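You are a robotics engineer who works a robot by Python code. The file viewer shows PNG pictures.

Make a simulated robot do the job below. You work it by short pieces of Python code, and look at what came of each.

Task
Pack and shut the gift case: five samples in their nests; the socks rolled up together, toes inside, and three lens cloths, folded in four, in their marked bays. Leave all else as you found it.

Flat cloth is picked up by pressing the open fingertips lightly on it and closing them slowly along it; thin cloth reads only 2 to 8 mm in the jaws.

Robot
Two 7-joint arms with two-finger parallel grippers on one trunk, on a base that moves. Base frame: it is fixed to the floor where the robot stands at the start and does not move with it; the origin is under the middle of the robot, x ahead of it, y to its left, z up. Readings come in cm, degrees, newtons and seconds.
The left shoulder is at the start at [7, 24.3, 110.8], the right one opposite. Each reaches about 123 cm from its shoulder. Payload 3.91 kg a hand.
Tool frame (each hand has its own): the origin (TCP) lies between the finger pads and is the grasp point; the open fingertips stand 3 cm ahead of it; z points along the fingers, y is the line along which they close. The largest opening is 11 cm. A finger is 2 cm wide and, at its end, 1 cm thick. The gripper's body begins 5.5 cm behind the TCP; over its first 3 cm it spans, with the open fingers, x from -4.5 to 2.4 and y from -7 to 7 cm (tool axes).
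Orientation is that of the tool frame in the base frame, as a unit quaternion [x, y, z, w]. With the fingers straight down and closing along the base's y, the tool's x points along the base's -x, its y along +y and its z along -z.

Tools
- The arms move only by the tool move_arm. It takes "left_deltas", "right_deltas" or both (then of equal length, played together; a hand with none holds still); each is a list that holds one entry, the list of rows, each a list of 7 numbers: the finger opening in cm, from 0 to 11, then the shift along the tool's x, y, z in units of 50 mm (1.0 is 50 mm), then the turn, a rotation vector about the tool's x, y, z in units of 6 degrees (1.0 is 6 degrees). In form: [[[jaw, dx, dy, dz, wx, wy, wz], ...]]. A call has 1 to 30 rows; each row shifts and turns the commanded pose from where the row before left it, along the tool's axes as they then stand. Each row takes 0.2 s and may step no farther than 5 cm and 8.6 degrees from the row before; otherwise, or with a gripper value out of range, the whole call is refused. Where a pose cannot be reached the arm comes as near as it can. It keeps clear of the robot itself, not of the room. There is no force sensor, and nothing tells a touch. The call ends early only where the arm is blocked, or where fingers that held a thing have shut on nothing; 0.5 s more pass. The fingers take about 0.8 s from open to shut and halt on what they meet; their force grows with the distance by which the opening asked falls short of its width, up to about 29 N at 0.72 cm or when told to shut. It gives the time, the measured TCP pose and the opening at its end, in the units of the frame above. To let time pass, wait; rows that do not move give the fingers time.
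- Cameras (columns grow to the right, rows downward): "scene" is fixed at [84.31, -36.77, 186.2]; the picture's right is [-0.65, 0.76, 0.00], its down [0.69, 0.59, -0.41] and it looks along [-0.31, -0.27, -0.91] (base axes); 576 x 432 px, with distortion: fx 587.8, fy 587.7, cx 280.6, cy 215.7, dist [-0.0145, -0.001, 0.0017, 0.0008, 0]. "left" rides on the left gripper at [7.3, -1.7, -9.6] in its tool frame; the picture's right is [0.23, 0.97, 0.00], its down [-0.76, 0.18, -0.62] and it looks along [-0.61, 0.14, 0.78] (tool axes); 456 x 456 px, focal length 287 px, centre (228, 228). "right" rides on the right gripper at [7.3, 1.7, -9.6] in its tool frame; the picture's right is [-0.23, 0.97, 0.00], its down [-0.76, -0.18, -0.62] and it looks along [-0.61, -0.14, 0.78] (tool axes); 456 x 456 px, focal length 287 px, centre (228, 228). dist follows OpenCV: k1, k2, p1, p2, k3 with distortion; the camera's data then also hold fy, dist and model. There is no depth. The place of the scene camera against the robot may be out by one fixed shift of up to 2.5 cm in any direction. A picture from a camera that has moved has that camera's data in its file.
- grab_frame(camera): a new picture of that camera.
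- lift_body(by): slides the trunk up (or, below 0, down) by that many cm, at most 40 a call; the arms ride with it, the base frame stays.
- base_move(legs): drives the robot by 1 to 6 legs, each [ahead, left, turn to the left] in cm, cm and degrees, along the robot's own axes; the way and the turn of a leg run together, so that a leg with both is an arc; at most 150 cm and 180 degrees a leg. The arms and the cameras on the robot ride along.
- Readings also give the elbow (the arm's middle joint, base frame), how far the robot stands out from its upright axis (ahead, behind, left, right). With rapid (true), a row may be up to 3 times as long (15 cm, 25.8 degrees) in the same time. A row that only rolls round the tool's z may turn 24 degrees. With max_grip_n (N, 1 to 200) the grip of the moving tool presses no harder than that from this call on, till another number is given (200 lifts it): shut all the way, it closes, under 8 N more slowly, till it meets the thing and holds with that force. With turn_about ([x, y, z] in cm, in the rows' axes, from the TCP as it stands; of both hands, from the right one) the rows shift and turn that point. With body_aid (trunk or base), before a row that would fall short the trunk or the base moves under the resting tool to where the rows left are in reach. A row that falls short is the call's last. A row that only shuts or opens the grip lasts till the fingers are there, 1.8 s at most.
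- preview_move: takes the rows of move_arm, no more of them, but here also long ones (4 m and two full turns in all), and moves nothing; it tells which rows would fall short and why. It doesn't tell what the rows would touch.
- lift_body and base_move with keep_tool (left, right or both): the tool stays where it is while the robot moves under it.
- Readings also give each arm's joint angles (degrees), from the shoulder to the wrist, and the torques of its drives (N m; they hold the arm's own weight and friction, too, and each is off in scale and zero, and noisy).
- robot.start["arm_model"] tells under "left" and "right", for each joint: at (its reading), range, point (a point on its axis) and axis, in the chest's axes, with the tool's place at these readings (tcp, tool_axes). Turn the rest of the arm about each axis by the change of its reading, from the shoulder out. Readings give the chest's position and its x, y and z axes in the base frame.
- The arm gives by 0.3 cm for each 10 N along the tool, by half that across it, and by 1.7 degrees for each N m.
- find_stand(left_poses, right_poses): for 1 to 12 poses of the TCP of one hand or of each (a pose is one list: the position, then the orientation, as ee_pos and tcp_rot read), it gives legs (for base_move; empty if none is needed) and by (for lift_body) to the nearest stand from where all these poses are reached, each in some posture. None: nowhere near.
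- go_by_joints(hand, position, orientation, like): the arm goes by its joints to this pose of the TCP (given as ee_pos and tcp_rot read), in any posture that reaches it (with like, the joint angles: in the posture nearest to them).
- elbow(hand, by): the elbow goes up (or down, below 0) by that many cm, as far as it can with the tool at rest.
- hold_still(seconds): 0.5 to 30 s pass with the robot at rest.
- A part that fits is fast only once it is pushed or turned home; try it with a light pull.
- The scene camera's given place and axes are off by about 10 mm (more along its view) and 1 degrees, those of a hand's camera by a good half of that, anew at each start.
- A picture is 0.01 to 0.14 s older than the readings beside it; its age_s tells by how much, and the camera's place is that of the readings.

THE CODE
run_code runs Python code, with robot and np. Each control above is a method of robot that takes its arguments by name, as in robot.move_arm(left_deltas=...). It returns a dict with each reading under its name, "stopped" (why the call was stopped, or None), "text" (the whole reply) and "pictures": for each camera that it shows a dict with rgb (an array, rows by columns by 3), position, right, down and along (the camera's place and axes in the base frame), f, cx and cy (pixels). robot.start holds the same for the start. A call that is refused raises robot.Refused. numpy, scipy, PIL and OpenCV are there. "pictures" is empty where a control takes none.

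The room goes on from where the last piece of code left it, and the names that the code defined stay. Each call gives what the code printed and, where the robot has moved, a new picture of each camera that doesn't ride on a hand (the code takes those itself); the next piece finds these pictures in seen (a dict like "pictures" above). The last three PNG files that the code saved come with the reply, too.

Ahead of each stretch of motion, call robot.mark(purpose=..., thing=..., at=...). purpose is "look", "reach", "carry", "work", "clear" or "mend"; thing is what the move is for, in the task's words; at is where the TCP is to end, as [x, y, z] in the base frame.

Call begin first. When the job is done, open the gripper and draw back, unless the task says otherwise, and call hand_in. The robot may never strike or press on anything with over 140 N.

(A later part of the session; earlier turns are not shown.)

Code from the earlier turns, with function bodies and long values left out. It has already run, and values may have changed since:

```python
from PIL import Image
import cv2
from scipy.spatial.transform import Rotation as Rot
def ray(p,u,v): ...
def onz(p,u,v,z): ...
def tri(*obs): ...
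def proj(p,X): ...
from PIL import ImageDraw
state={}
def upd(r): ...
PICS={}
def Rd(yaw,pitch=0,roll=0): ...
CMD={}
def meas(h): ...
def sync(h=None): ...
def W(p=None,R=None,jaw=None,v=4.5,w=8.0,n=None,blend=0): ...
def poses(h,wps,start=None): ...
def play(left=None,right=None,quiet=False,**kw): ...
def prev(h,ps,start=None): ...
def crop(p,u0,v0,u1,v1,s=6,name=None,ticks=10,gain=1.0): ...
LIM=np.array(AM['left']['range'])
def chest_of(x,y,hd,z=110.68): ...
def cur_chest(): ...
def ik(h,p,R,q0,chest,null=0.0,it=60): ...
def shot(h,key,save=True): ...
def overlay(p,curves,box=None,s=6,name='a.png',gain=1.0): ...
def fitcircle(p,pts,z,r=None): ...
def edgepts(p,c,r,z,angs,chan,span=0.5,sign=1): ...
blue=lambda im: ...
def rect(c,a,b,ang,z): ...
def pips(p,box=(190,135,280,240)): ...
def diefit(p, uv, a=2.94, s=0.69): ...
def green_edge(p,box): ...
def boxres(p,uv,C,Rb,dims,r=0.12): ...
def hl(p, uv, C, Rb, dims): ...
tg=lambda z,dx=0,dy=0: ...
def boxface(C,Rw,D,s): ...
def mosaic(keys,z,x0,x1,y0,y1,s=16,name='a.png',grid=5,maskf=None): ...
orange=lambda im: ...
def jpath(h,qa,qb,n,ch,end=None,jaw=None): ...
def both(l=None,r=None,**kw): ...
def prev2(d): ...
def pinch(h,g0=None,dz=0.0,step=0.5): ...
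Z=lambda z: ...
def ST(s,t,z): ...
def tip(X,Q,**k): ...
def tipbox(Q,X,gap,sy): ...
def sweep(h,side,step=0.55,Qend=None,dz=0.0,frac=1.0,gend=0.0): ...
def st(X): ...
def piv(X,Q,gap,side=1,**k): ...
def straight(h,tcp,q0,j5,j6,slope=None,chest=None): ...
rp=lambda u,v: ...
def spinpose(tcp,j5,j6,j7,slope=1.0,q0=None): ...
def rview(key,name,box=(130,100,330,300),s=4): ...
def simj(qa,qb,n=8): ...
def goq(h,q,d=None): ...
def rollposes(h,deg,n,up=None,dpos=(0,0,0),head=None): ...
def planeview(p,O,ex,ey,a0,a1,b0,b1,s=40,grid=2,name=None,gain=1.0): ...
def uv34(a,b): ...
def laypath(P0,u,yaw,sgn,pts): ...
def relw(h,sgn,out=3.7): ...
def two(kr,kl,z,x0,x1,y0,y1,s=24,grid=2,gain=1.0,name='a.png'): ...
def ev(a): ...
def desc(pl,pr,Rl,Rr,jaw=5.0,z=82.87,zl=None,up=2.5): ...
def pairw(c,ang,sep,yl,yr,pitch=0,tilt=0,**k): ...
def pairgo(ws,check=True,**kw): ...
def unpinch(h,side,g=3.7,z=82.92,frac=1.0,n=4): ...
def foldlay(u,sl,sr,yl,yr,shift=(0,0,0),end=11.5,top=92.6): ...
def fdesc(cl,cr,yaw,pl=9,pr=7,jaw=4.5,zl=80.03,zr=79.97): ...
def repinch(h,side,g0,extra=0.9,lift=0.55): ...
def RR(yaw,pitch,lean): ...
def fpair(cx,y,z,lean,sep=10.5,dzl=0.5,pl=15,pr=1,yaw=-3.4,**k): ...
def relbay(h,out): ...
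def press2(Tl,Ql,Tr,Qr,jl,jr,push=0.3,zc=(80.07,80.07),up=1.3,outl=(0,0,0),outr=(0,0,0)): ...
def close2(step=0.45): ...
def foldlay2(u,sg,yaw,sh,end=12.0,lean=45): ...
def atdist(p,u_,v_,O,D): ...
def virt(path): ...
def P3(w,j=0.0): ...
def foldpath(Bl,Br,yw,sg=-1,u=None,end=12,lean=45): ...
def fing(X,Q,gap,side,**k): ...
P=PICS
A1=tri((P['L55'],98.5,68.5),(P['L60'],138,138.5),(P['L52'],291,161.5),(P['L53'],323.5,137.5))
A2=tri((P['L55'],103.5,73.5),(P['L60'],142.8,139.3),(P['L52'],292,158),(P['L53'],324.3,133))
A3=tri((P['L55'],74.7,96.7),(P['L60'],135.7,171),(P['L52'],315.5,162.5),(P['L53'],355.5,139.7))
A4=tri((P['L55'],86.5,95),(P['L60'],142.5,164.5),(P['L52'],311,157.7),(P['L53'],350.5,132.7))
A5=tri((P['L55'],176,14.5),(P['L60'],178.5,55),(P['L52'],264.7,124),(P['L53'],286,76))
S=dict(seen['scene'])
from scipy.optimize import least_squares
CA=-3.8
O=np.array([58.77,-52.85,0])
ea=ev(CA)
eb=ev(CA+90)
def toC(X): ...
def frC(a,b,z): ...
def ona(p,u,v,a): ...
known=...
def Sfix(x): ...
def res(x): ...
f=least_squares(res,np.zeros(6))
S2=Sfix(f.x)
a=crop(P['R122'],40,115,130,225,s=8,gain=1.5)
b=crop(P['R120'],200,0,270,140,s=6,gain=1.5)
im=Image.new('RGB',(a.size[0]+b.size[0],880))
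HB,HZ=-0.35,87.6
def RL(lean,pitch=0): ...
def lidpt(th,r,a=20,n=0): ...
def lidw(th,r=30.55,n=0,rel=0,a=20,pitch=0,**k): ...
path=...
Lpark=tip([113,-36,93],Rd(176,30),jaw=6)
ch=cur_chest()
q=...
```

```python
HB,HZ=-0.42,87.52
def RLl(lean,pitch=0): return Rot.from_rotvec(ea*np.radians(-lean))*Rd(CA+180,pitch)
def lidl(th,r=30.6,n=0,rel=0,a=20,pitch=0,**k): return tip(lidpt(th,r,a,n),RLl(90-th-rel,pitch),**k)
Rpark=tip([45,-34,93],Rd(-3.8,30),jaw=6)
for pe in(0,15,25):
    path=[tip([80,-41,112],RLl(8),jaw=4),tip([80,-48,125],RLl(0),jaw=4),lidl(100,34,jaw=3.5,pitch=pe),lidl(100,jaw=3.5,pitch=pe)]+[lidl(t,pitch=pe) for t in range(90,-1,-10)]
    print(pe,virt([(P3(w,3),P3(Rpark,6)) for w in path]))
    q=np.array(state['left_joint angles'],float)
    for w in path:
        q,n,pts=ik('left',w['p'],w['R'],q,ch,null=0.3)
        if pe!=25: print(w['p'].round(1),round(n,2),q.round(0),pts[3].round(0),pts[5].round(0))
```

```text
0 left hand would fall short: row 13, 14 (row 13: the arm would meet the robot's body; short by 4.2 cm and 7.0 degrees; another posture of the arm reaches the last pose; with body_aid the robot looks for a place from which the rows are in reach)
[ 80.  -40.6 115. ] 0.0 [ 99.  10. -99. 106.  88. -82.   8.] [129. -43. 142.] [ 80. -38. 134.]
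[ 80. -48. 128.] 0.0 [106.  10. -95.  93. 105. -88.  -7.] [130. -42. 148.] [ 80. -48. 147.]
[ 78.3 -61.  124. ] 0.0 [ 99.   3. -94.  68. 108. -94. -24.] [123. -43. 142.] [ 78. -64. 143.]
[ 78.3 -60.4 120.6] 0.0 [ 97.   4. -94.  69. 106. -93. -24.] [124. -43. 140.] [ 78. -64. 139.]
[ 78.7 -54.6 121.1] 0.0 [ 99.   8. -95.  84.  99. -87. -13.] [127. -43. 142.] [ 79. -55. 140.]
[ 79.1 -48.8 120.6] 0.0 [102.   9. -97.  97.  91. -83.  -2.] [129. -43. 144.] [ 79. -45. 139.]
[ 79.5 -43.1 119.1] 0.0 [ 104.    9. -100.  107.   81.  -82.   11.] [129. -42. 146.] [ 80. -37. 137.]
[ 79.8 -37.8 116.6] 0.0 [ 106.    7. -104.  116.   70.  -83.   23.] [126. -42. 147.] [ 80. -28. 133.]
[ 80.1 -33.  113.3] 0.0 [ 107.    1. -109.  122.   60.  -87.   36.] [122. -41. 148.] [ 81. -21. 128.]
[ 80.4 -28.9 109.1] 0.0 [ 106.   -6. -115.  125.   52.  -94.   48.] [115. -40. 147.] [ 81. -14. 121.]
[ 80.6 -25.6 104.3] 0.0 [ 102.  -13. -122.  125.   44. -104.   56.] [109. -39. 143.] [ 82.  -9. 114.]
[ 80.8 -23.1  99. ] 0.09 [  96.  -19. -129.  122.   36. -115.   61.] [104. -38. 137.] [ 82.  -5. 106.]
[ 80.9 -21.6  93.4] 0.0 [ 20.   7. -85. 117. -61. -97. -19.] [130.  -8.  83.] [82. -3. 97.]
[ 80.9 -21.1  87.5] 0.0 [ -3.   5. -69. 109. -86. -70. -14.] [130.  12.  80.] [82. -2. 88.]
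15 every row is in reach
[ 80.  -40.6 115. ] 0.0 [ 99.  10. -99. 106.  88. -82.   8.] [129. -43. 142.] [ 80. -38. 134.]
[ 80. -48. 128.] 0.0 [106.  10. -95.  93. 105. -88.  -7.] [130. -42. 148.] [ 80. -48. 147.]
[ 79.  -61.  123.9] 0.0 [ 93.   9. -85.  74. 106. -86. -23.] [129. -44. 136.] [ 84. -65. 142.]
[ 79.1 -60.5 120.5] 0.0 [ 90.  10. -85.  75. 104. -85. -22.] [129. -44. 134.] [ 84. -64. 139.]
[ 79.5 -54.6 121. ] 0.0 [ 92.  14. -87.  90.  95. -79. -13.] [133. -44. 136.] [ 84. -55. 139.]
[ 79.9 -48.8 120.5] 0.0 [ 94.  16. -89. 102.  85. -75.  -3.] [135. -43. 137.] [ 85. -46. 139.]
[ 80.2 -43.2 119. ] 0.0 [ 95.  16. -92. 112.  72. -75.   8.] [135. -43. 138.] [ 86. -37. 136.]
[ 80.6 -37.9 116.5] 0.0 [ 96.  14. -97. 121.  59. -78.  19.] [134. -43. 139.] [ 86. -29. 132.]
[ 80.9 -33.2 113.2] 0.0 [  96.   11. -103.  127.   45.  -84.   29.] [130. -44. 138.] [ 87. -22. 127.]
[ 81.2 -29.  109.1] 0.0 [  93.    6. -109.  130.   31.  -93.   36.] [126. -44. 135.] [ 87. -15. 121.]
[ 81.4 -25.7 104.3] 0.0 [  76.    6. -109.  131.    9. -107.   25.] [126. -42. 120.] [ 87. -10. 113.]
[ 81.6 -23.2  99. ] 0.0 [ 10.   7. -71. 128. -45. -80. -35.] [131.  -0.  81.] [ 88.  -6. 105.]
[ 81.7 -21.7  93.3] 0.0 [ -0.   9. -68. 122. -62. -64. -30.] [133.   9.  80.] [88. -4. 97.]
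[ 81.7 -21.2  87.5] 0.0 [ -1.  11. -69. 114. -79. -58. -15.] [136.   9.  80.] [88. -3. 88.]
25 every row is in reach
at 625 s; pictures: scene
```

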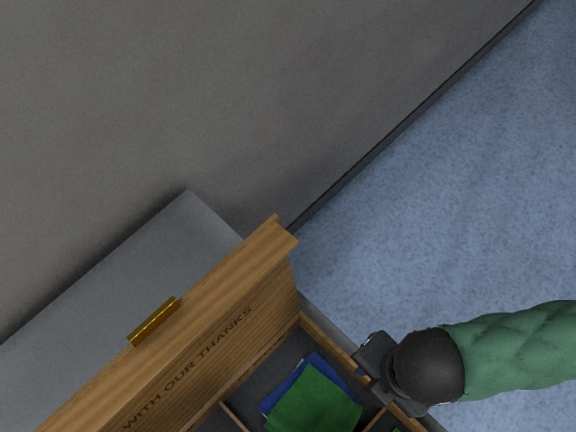

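```python
def simarc(h,base,pe,null,verbose=True):
    c=chest_of(base[0],base[1],base[2],133.8) if base else cur_chest()
    f=lidl if h=='left' else lidw
    path=[f(100,40,rel=-20),f(100,34,pitch=pe)]+[f(t,pitch=pe) for t in range(100,-1,-10)]
    q=np.array(state[h+'_joint angles'],float);out=[]
    for w in path:
        q,n,pts=ik(h,w['p'],w['R'],q,c,null=null);out.append((n,q.copy(),pts[3].copy()))
    m=min(np.min(np.minimum(o[1]-LIM[:,0],LIM[:,1]-o[1])) for o in out)
    print(h,base,pe,null,'maxerr',round(max(o[0] for o in out),2),'margin',round(m),'end q',out[-1][1].round(0),'elbow',out[-4][2].round(0),out[-1][2].round(0),'j4',round(out[2][1][3]),round(max(o[1][3] for o in out)))
for pe in(25,35):
    for nl in(0,0.3): simarc('left',None,pe,nl)
for b in((95,32,-95),(90,36,-95),(100,30,-95)):
    for pe in(0,15):
        for nl in(0,0.3): simarc('left',b,pe,nl)
for b in((105,36,-95),(115,34,-95)):
    for nl in(0,0.3): simarc('right',b,0,nl)
```

```text
left None 25 0 maxerr 0.25 margin 0 end q [  73.   -7. -141.  116.  -25. -115.   35.] elbow [121. -43. 137.] [115. -39. 116.] j4 79 133
left None 25 0.3 maxerr 0.0 margin 11 end q [  1.  15. -69. 116. -73. -49. -16.] elbow [135. -25.  93.] [139.   7.  81.] j4 79 133
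left None 35 0 maxerr 0.01 margin 6 end q [  73.   -2. -141.  118.  -36. -104.   32.] elbow [131. -43. 128.] [120. -40. 115.] j4 82 134
left None 35 0.3 maxerr 0.0 margin 10 end q [  2.  19. -68. 118. -67. -38. -18.] elbow [139. -22.  92.] [143.   6.  82.] j4 82 134
left (95, 32, -95) 0 0 maxerr 5.17 margin 0 end q [  86.  -14. -147.  113.   13. -115.   66.] elbow [114. -30. 146.] [ 99. -27. 128.] j4 55 128
left (95, 32, -95) 0 0.3 maxerr 0.0 margin 10 end q [  1.  13. -58. 113. -75. -62. -14.] elbow [125. -31. 128.] [127.  19.  81.] j4 55 128
left (95, 32, -95) 15 0 maxerr 0.02 margin 1 end q [  80.    2. -144.  116.  -21. -114.   44.] elbow [126. -31. 138.] [113. -30. 121.] j4 61 132
left (95, 32, -95) 15 0.3 maxerr 0.0 margin 12 end q [  4.  21. -60. 116. -68. -51. -13.] elbow [136. -18. 103.] [134.  16.  82.] j4 61 132
left (90, 36, -95) 0 0 maxerr 2.68 margin 0 end q [  81.    2. -144.  114.   -6. -115.   51.] elbow [118. -26. 144.] [108. -26. 123.] j4 50 129
left (90, 36, -95) 0 0.3 maxerr 0.0 margin 13 end q [  2.  17. -54. 114. -71. -59. -13.] elbow [130. -21. 115.] [126.  22.  81.] j4 50 129
left (90, 36, -95) 15 0 maxerr 0.02 margin 8 end q [  76.   15. -139.  117.  -32. -105.   37.] elbow [130. -25. 135.] [120. -25. 119.] j4 55 132
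left (90, 36, -95) 15 0.3 maxerr 0.0 margin 12 end q [  6.  26. -57. 117. -64. -48. -10.] elbow [137. -12. 104.] [133.  18.  84.] j4 55 132
left (100, 30, -95) 0 0 maxerr 4.99 margin 0 end q [  89.  -23. -147.  110.   24. -115.   72.] elbow [112. -30. 148.] [ 96. -26. 130.] j4 54 125
left (100, 30, -95) 0 0.3 maxerr 0.0 margin 6 end q [  2.   9. -62. 110. -78. -65. -14.] elbow [120. -33. 135.] [128.  17.  80.] j4 54 125
left (100, 30, -95) 15 0 maxerr 0.36 margin 0 end q [  80.   -5. -144.  114.  -14. -115.   47.] elbow [123. -33. 140.] [111. -31. 122.] j4 60 129
left (100, 30, -95) 15 0.3 maxerr 0.0 margin 15 end q [  5.  16. -63. 114. -70. -53. -14.] elbow [135. -23. 104.] [135.  14.  81.] j4 60 129
right (105, 36, -95) 0 0 maxerr 0.02 margin 7 end q [  68.   44. -130.  122.  -46.  -97.   32.] elbow [ 36.  -1. 132.] [ 41.  -3. 116.] j4 57 137
right (105, 36, -95) 0 0.3 maxerr 0.0 margin 7 end q [  2.  44. -49. 122. -63. -55.   3.] elbow [ 35.   9. 112.] [44. 30. 93.] j4 57 137
right (115, 34, -95) 0 0 maxerr 0.02 margin 5 end q [  62.   59. -123.  123.  -54.  -85.   34.] elbow [ 39.  10. 131.] [ 43.   7. 118.] j4 60 139
right (115, 34, -95) 0 0.3 maxerr 0.0 margin 5 end q [  2.  57. -51. 123. -64. -56.  16.] elbow [ 39.  17. 118.] [ 46.  29. 102.] j4 60 139
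at 625 s; pictures: none, as the robot has not moved
```

```python
ks=[]
for X in([105,58,0],[105,58,60],[80,58,0],[130,58,0]):
  for k,p in PICS.items():
    try:
        if ((np.array(X)-np.array(p['position']))@np.array(p['along']))>3:
            uv=proj(p,X)[0];H,Wd=p['rgb'].shape[:2]
            if 5<uv[0]<Wd-5 and 5<uv[1]<H*(0.6 if 'hand' in p else 1) and k not in ks: ks.append(k)
    except Exception as e: pass
print([(k,np.round(PICS[k]['position']).tolist()) for k in ks])
sel=ks[::max(1,len(ks)//12)][:12]
im=Image.new('RGB',(456*4,456*3))
for i,k in enumerate(sel):
    a=Image.fromarray(PICS[k]['rgb']).crop((0,0,456,456));d=ImageDraw.Draw(a);d.text((4,4),k,fill=(255,255,0))
    for X in([105,58,0],[80,58,0],[130,58,0],[105,70,0]):
        if ((np.array(X)-np.array(PICS[k]['position']))@np.array(PICS[k]['along']))>3:
            u,v=proj(PICS[k],X)[0];d.ellipse([u-3,v-3,u+3,v+3],outline=(255,0,0))
    im.paste(a,(456*(i%4),456*(i//4)))
im.save('a.png')
```

```text
[('L0', [63.0, -14.0, 132.0]), ('L79', [204.0, -36.0, 100.0]), ('L80', [186.0, -33.0, 108.0]), ('R3', [106.0, -37.0, 110.0]), ('R7', [109.0, -34.0, 97.0])]
at 625 s; pictures: a.png
```

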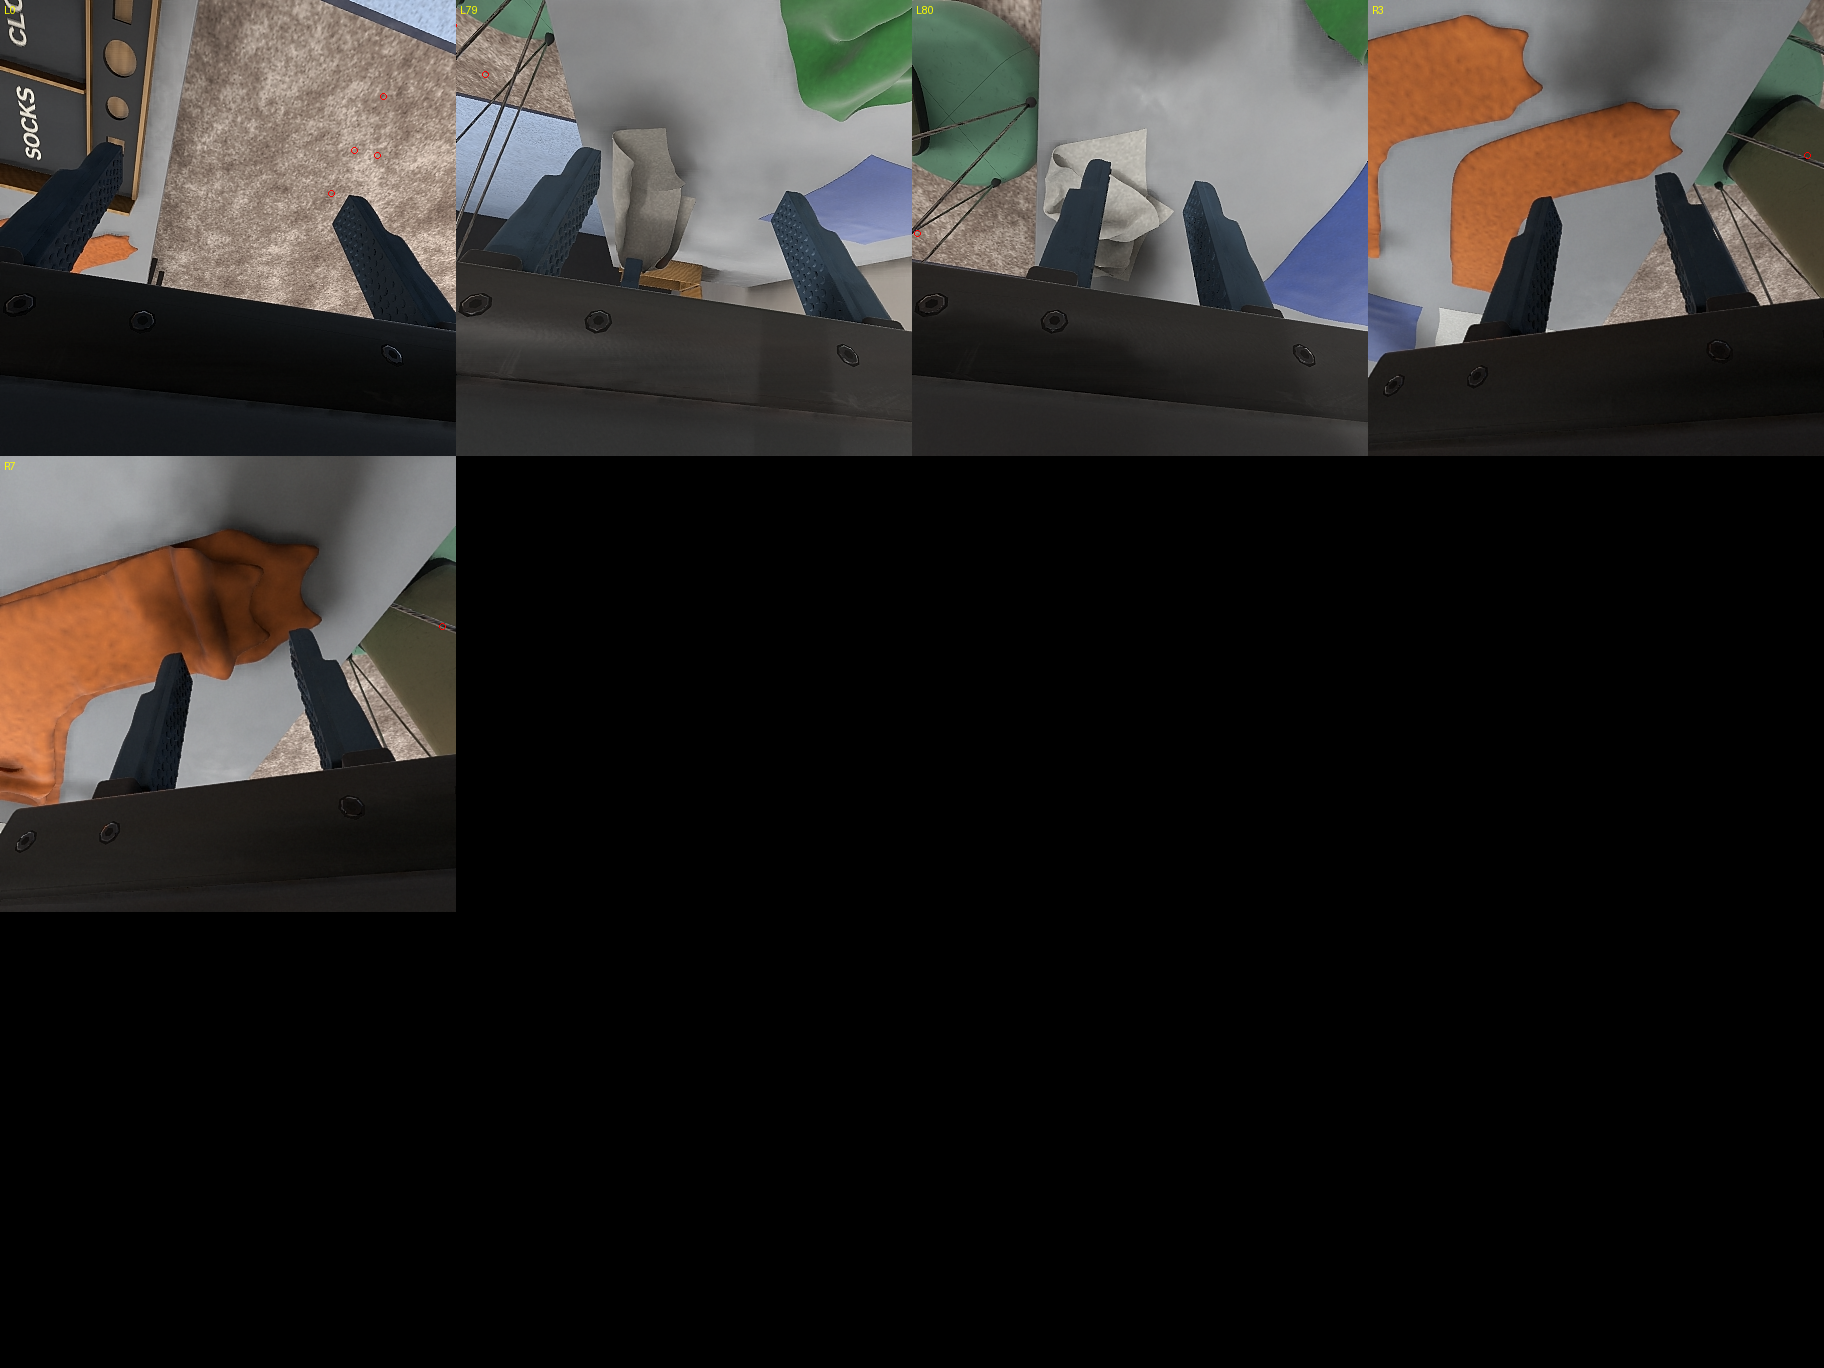

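```python
robot.mark(purpose='reach',thing='gift case lid',at=[78.3,-60.4,120.6])
r=upd(robot.base_move(legs=[[-16,0,0]]));print(r['stopped'],state['robot x, y, heading']);sync()
for h in('left','right'): print(h,meas(h)[0].round(1))
wl=[tip([98,-20,97],Rd(185,12),jaw=5,v=4.4,blend=4),tip([109,-18.5,93.5],Rd(195,28),jaw=8,v=4.4,blend=2),tip([112,-18,92],Rd(198,33),jaw=9,v=4.4)]
wr=[tip([71,-36,117],RL(8),jaw=3.5,v=4.4,blend=6),tip([77.5,-54.5,125],RL(-4),jaw=3.5,v=4.2,blend=3),lidw(99.6,34.0,jaw=3.5,v=2.5)]
d=both(wl,wr);t=prev2(d);print(t,len(d['left']))
print([ (p[0]+p[1].apply([0,0,3])).round(1).tolist() for p in d['right']])
if 'short' not in t:
    play(**d)
    shot('left','L151');shot('right','R123')
```

```text
None [106.85, 36.13, -95.0]
left [ 81.  -21.6  98.3]
right [ 63.1 -20.4  98.4]
every row is in reach 15
[[64.5, -23.3, 98.7], [65.7, -25.6, 102.0], [66.8, -27.9, 105.3], [68.0, -30.2, 108.6], [69.2, -32.5, 111.9], [70.4, -34.9, 115.0], [71.6, -37.8, 117.4], [72.7, -41.0, 119.1], [74.0, -44.4, 120.6], [75.2, -47.8, 122.1], [76.4, -51.2, 123.6], [77.4, -54.6, 124.3], [77.8, -56.5, 123.6], [78.1, -58.4, 122.3], [78.3, -60.3, 121.0]]
t=630.9 left: pos [113.55 -17.66  94.51] err [-0.   -0.16 -0.01] rot err [ 0.4 -0.1  0.1] gap 9.04 elbow [170.5, -8.8, 127.5] q [81.3, 56.8, -113.3, 135.2, 50.1, -41.4, 24.1]
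t=630.9 right: pos [ 78.26 -60.76 124.06] err [-0.03 -0.01  0.06] rot err [ 0.1 -0.1 -0.1] gap 3.61 elbow [57.9, -16.5, 143.4] q [101.8, 25.0, -101.9, 59.2, 107.6, -97.1, -58.2]
at 631 s; pictures: scene, left.png, right.png
```

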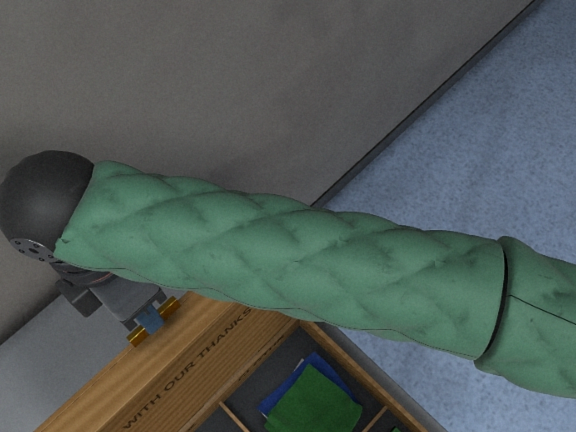

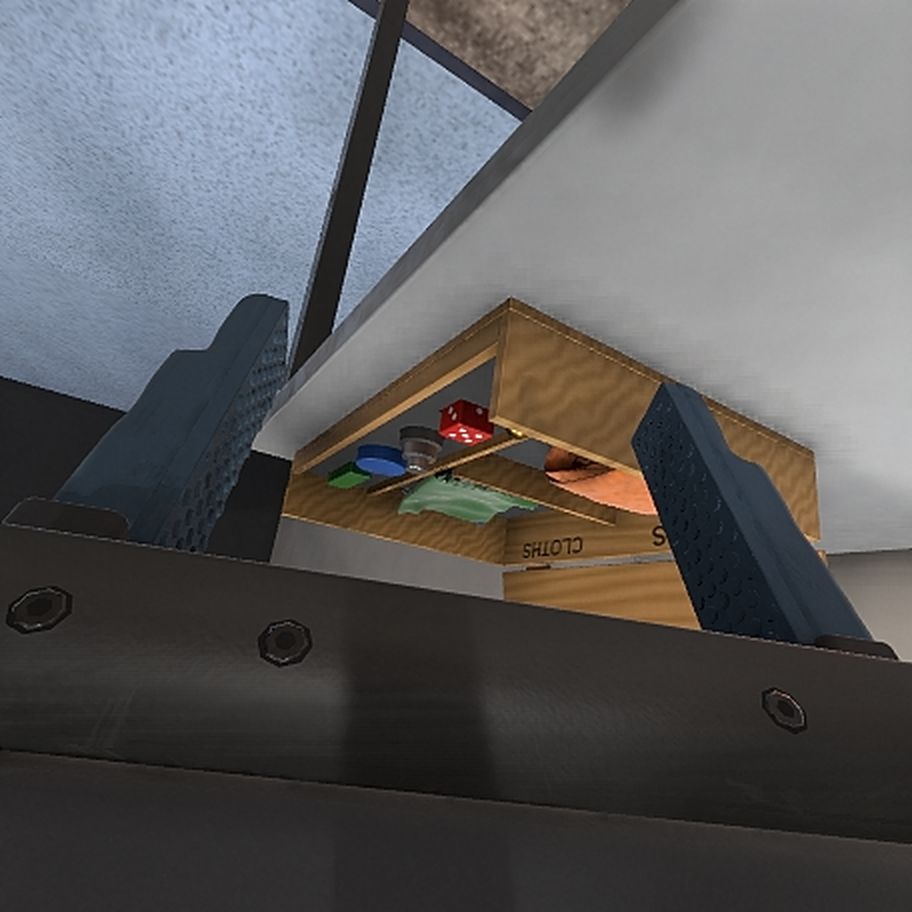

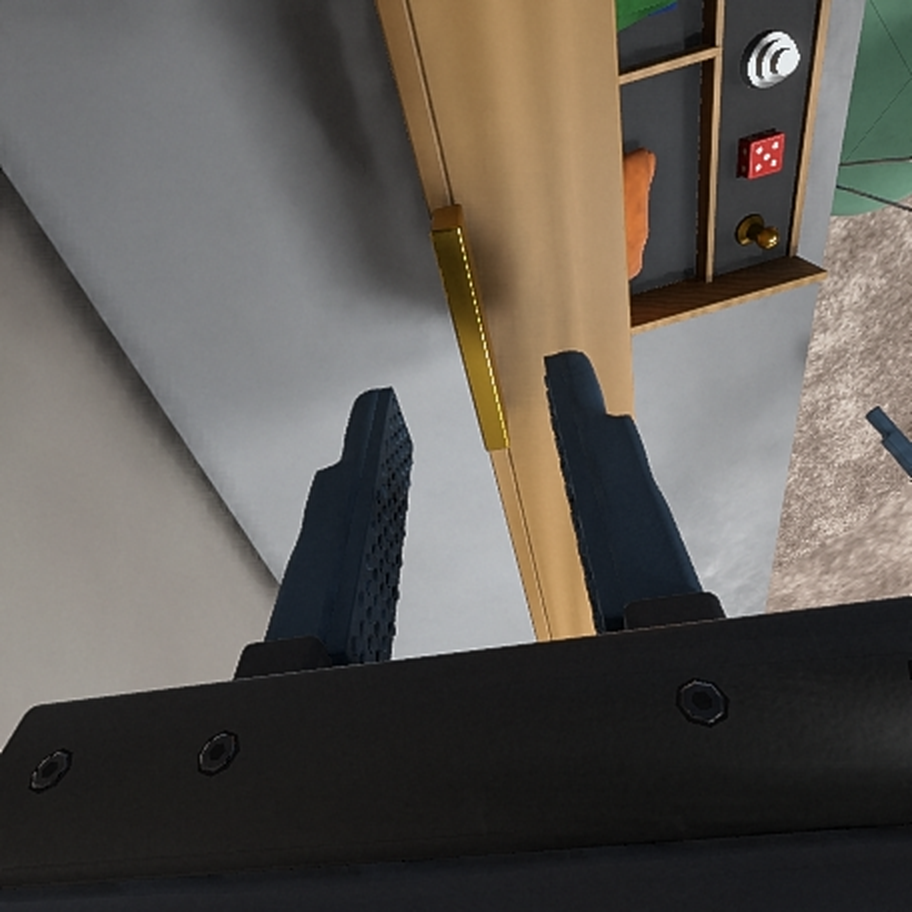

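```python
R=P['R123']
def pol(X):
    c=toC(X);return [float(c[0]),round(float(np.hypot(c[1]-HB,c[2]-HZ)),2),round(float(np.degrees(np.arctan2(c[2]-HZ,c[1]-HB))),2)]
for nm,u,v in(('top near back',433,231),('top near front',462,226),('top far back',487,449),('top far front',508,448),('root near back',431,211),('root near front',460,205)):
    print(nm,[pol(ona(R,u/2,v/2,a)) for a in((16.2,16.5,16.8) if 'near' in nm else (23.2,23.5,23.8))])
print('tri scene/right',pol(tri((R,462/2,226/2),(S2,176.7,299.5))[0]),pol(tri((R,508/2,448/2),(S2,129.5,342))[0]))
crop(R,200,90,290,240,s=7,gain=1.4,name='a.png')
crop(P['L151'],130,130,430,310,s=4,gain=1.5,name='b.png')
```

```text
top near back [[16.2, 32.51, 99.92], [16.5, 31.51, 100.13], [16.8, 30.51, 100.37]]
top near front [[16.2, 32.63, 98.69], [16.5, 31.65, 98.78], [16.8, 30.66, 98.88]]
top far back [[23.2, 32.09, 100.0], [23.5, 31.7, 100.08], [23.8, 31.32, 100.17]]
top far front [[23.2, 32.21, 98.82], [23.5, 31.84, 98.85], [23.8, 31.46, 98.91]]
root near back [[16.2, 30.85, 100.16], [16.5, 29.73, 100.43], [16.8, 28.61, 100.7]]
root near front [[16.2, 30.93, 98.74], [16.5, 29.81, 98.84], [16.8, 28.7, 98.96]]
tri scene/right [16.55, 32.46, 99.13] [23.77, 31.91, 99.45]
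at 631 s; pictures: a.png, b.png
```

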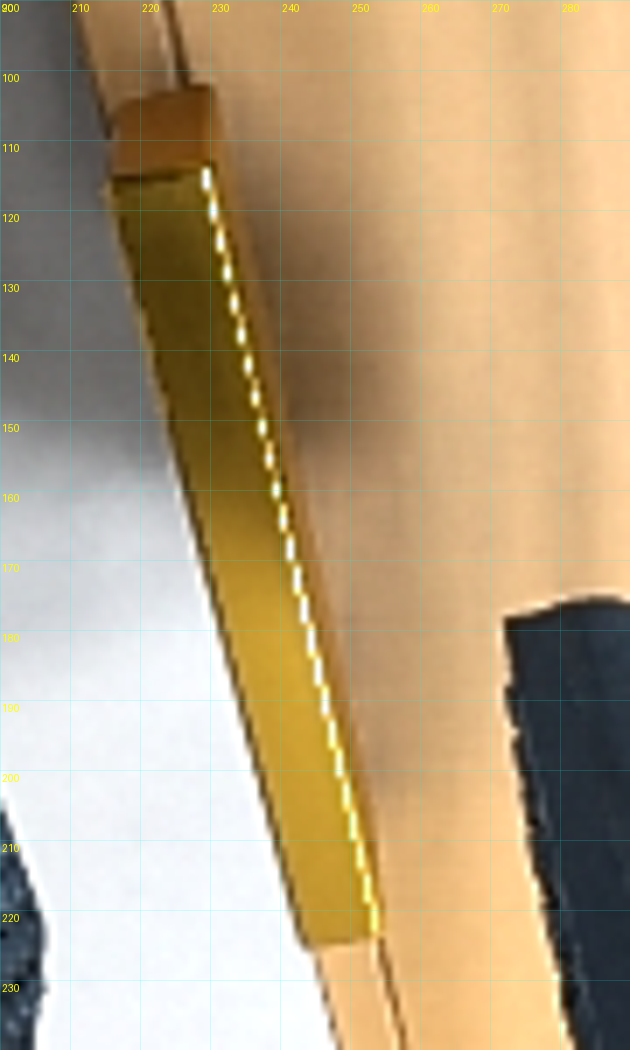

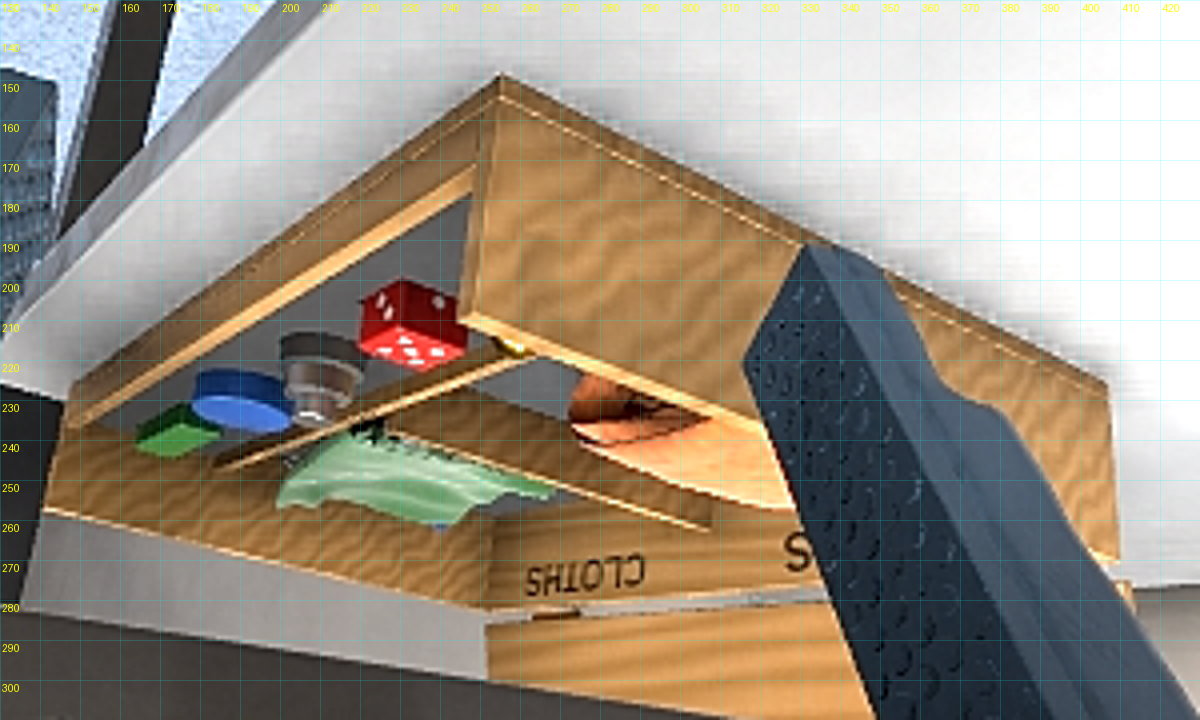

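```python
th0=99.45;rg=30.5
ps=poses('right',[lidw(th0,rg,jaw=2.4,n=3)]);ps+=[(ps[-1][0],ps[-1][1],0.0)]
t=prev('right',ps);print(t)
if 'short' not in t:
    play(right=ps,max_grip_n=12)
    shot('right','R124')
    def arc(a,b,n,ease=(True,True)):
        s=np.arange(1,n+1)/n
        if ease==(True,True): f=0.5*s+0.5*(1-np.cos(np.pi*s))/2
        else: f=s
        return [(w['p'],w['R'],0.0) for w in (lidw(a+(b-a)*x,rg) for x in f)]
    A=arc(th0,4,26);print(prev('right',A))
```

```text
every row is in reach
t=633.6 right: pos [ 78.13 -63.16 121.51] err [-0.01 -0.12  1.44] rot err [-0.5 -0.  -0.1] gap 0.0 elbow [60.9, -18.3, 141.1] q [98.9, 21.5, -101.3, 51.4, 106.0, -97.5, -62.1]
every row is in reach
at 634 s; pictures: scene, right.png
```

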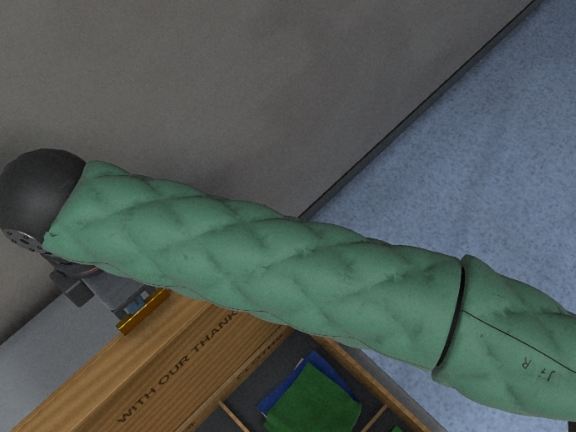

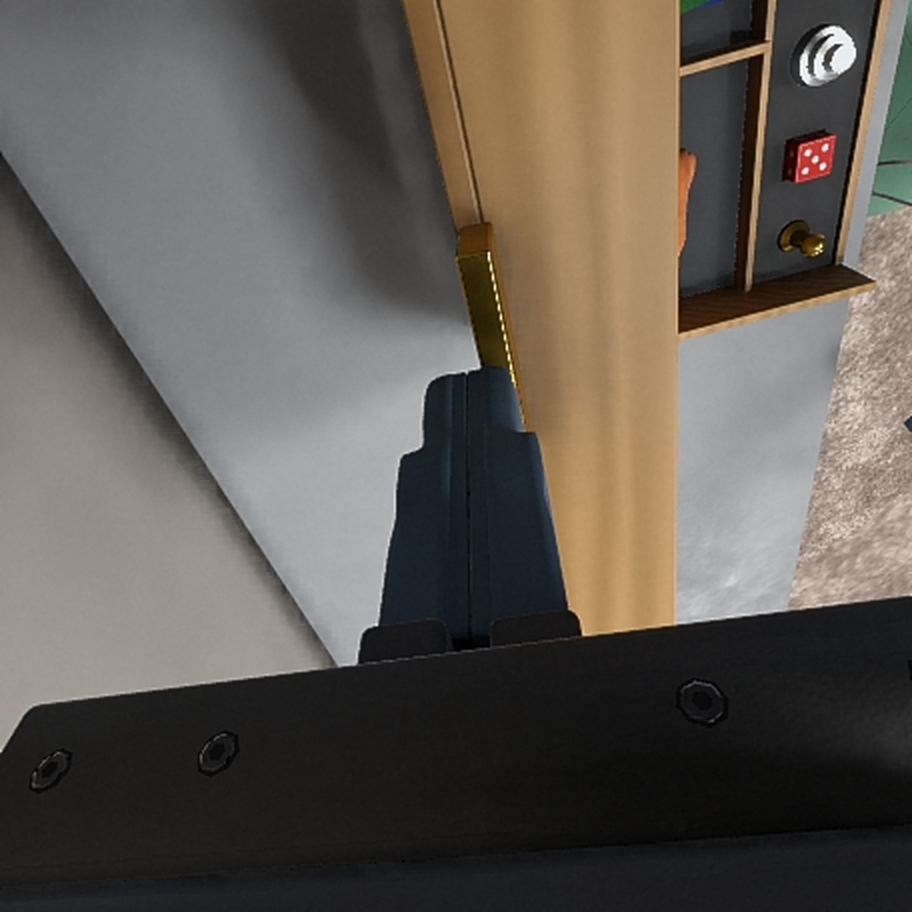

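```python
robot.mark(purpose='mend',thing='gift case lid',at=[78.3,-62,124])
p,q,j=CMD['right']
up=-q.apply([0,0,1])
ps=poses('right',[W(p+up*2.4,n=2,blend=.3),W(lidpt(101.0,37.0),RL(-11),jaw=3.5,n=2)])
t=prev('right',ps);print(t,[x[0].round(1).tolist() for x in ps])
if 'short' not in t:
    play(right=ps)
    shot('right','R125');shot('left','L152')
```

```text
every row is in reach [[78.1, -63.2, 121.3], [78.1, -63.4, 122.4], [78.2, -62.5, 123.1], [78.2, -61.6, 123.8]]
t=635.7 right: pos [ 78.09 -61.45 124.04] err [-0.14  0.19  0.2 ] rot err [-0.  -0.1 -0. ] gap 3.47 elbow [59.0, -17.2, 142.8] q [100.9, 23.7, -101.0, 56.0, 107.3, -99.1, -59.6]
at 636 s; pictures: scene, right.png, left.png
```

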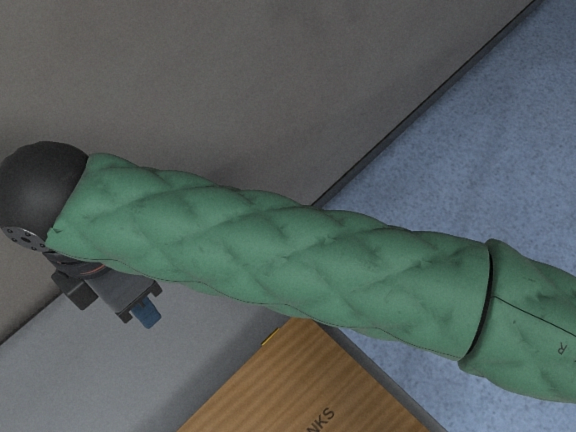

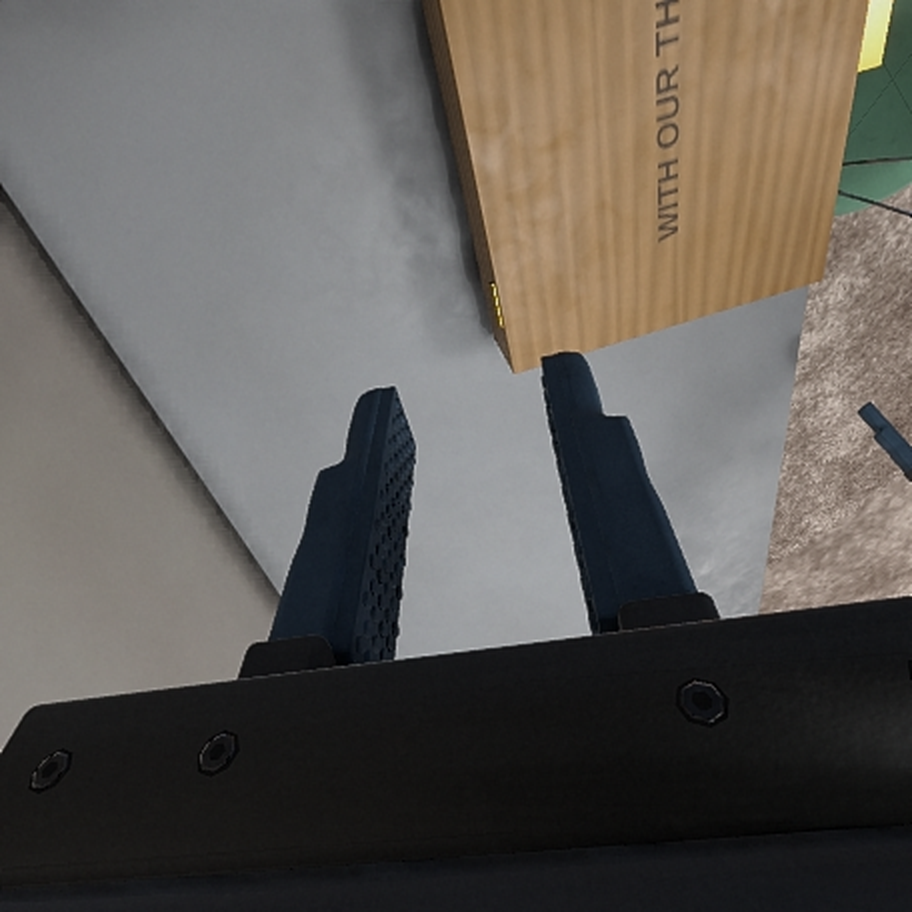

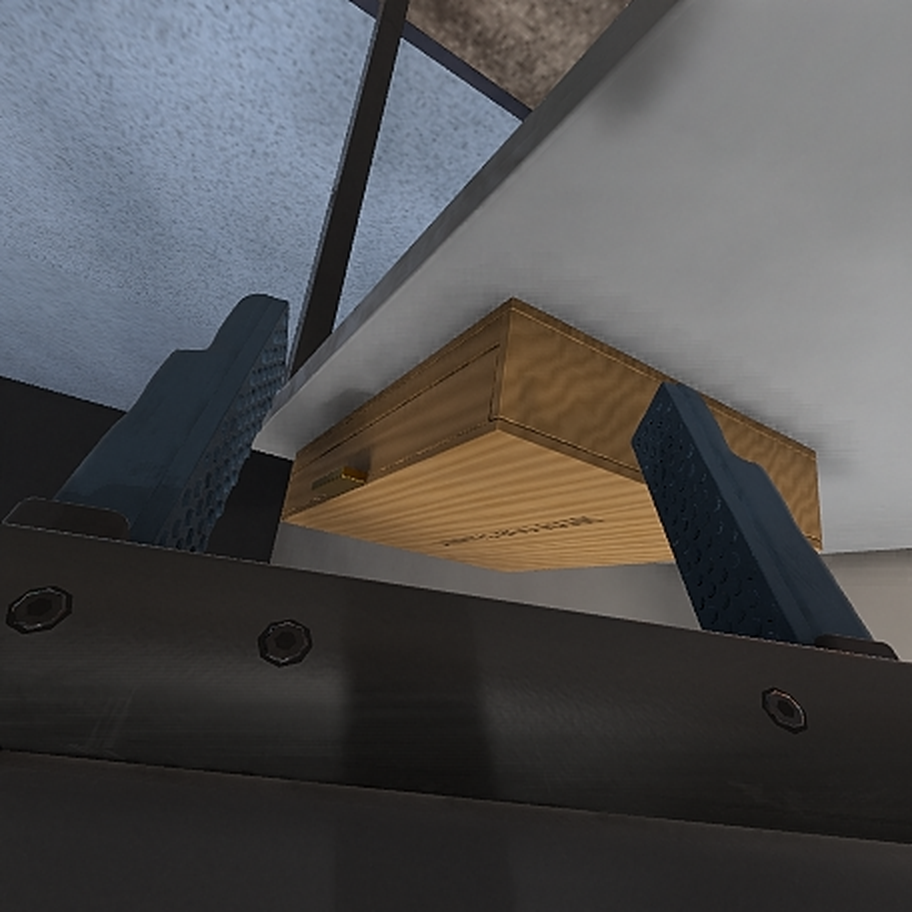

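```python
a=crop(P['L151'],130,135,420,295,s=4,gain=1.5);b=crop(P['L152'],130,135,420,295,s=4,gain=1.5)
im=Image.new('RGB',(a.size[0],a.size[1]*2));im.paste(a,(0,0));im.paste(b,(0,a.size[1]));im.save('a.png')
for box in((235,140,280,175),(385,212,420,240),(138,215,165,232)):
    g=[cv2.cvtColor(P[k]['rgb'],cv2.COLOR_RGB2GRAY)[box[1]:box[3],box[0]:box[2]].astype(np.float32) for k in('L151','L152')]
    print(cv2.phaseCorrelate(g[0],g[1]))
print(meas('left')[0],P['L151']['position'],P['L152']['position'])
print('tab corner',pol(tri((P['R125'],883/2,65/2),(P['L152'],345/2,477/2))[0]))
for nm,u,v in(('tab +x outer top',883,65),('tab +x root',860,70)):
    print(nm,toC(onz(P['R125'],u/2,v/2,87.9)))
crop(P['L152'],145,222,195,255,s=20,gain=1.6,name='b.png')
```

```text
((1.183190135951783, -0.07382758404821033), 0.8344064241574134)
((0.48535291794332025, 0.16737928684140613), 0.8956836307490313)
((0.7716468210179936, 0.38090101304493906), 1.01204622772986)
[113.5  -17.64  94.52] [123.53630162 -12.31663858  98.5720099 ] [123.50634182 -12.29659607  98.58201639]
tab corner [23.25, 32.07, 0.21]
tab +x outer top [23.17 31.52 87.9 ]
tab +x root [23.05 29.69 87.9 ]
at 636 s; pictures: a.png, b.png
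```

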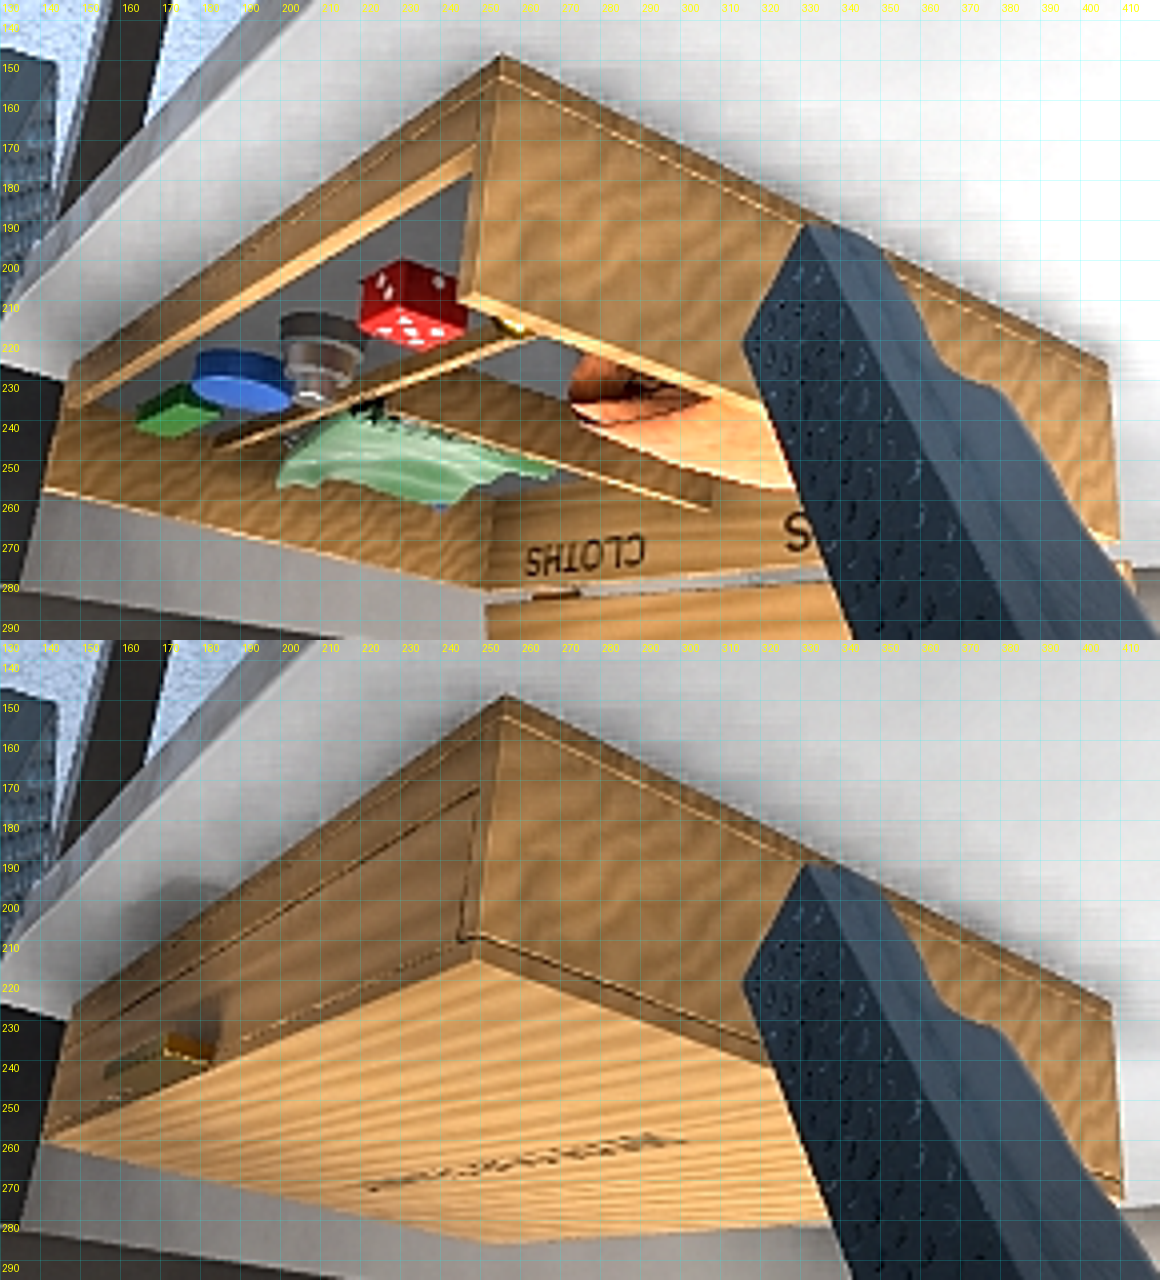

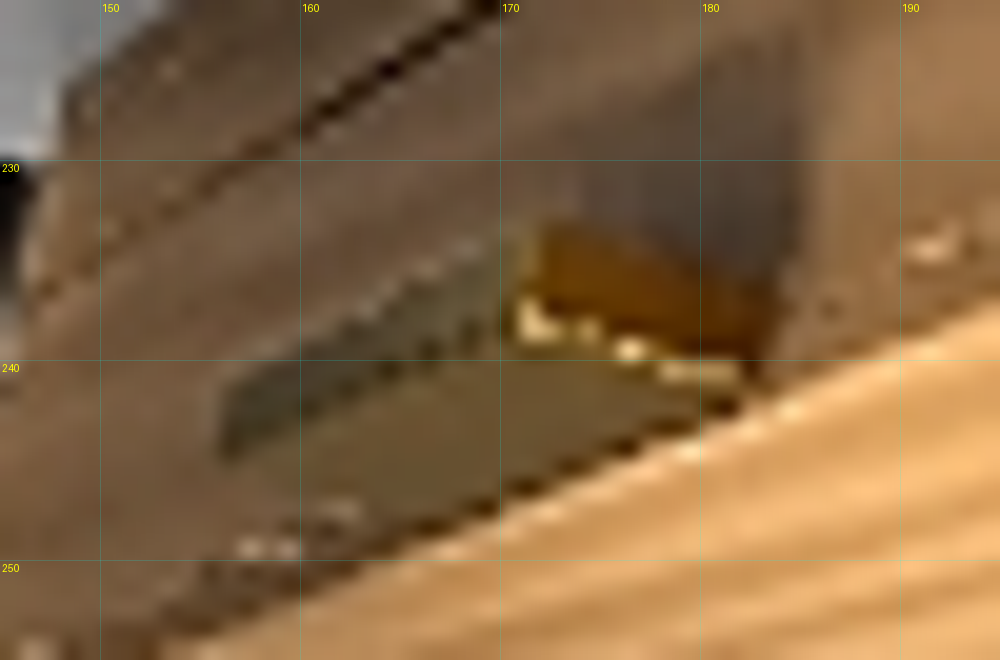

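```python
L=P['L152']
for nm,u,v in(('top outer',171.3,238.7),('bottom outer',172,233),('root bottom',184,237),('root top',183,241.5)):
    print(nm,toC(ona(L,u,v,23.45)))
print('far outer',toC(ona(L,156,245,16.45)),toC(ona(L,156.3,241.3,16.45)))
def lidw(th,r=30.5,off=0,rel=0,a=20,pitch=0,**k): return tip(lidpt(th,r,a,off),RL(90-th-rel,pitch),**k)
robot.mark(purpose='mend',thing='gift case lid',at=lidw(0)['p'].round(1).tolist())
ws=[tip(frC(20,20,108),RL(40),jaw=3.5,v=4.2,w=7.5,blend=8),tip(frC(20,34.5,93),RL(78),jaw=3.5,v=4.0,w=7.5,blend=4),lidw(-0.2,34.5,jaw=3.5,v=2.5,w=6)]
ps=poses('right',ws);t=prev('right',ps);print(t,len(ps))
print([toC(p[0]+p[1].apply([0,0,3])).round(1).tolist() for p in ps])
q=np.array(state['right_joint angles'],float);ch=cur_chest()
for p in ps[::3]+[ps[-1]]:
    q,n,pts=ik('right',p[0],p[1],q,ch);print(round(n,2),q.round(0),pts[3].round(0),pts[5].round(0))
```

```text
top outer [23.45 31.82 87.72]
bottom outer [23.45 31.89 86.87]
root bottom [23.45 29.97 86.94]
root top [23.45 29.99 87.65]
far outer [16.45 31.79 87.48] [16.45 31.88 86.86]
every row is in reach 16
[[20.0, -3.5, 119.1], [20.0, -0.0, 117.4], [20.0, 3.4, 115.6], [20.0, 6.9, 114.0], [20.0, 10.4, 112.3], [20.0, 13.8, 110.7], [20.0, 17.2, 108.9], [20.0, 20.2, 106.9], [20.0, 23.0, 104.6], [20.0, 25.5, 102.0], [20.0, 28.1, 99.4], [20.0, 30.6, 96.8], [20.0, 33.1, 94.2], [20.0, 34.2, 91.8], [20.0, 34.2, 89.6], [20.0, 34.1, 87.4]]
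0.01 [ 101.   30. -102.   69.  104.  -91.  -54.] [ 55. -15. 142.] [ 78. -59. 141.]
0.0 [ 103.   44. -106.  101.   85.  -72.  -33.] [ 44.  -7. 142.] [ 80. -42. 135.]
0.0 [ 102.   53. -113.  124.   53.  -65.   -8.] [ 39.  -1. 140.] [ 81. -24. 127.]
0.0 [  92.   56. -120.  137.   11.  -73.   13.] [ 37.   1. 133.] [ 82. -11. 115.]
0.0 [  75.   54. -127.  137.  -30.  -88.   24.] [ 38.   2. 123.] [ 82.   0. 100.]
0.0 [  65.   48. -129.  125.  -51.  -97.   31.] [ 41.   1. 115.] [82.  2. 87.]
0.0 [  65.   48. -129.  125.  -51.  -97.   31.] [ 41.   1. 115.] [82.  2. 87.]
at 636 s; pictures: scene
```

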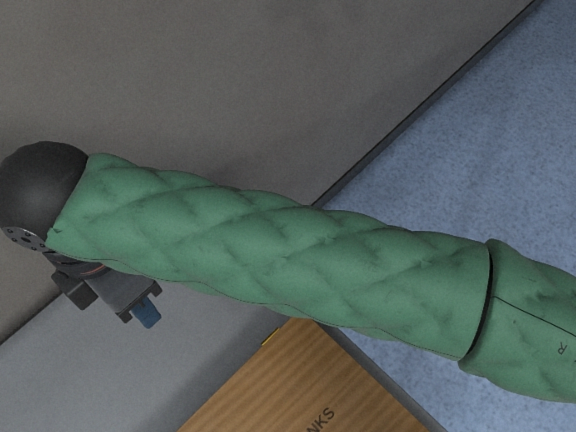

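```python
ws=[tip(frC(20,20,108),RL(40),jaw=3.5,v=4.2,w=7.5,blend=8),tip(frC(20,35.5,93),RL(78),jaw=3.5,v=4.0,w=7.5,blend=4),lidw(-0.3,34.5,jaw=3.5,v=2.5,w=6)]
ps=poses('right',ws);t=prev('right',ps);print(t,len(ps))
if 'short' not in t:
    play(right=ps)
    shot('right','R126');shot('left','L153')
```

```text
every row is in reach 17
t=640.3 right: pos [ 81.1  -17.27  87.25] err [-0.08 -0.09 -0.07] rot err [-0.1  0.2 -0.1] gap 3.47 elbow [39.4, 4.8, 112.8] q [57.9, 50.8, -121.1, 125.1, -53.9, -93.4, 26.9]
at 640 s; pictures: scene, right.png, left.png
```

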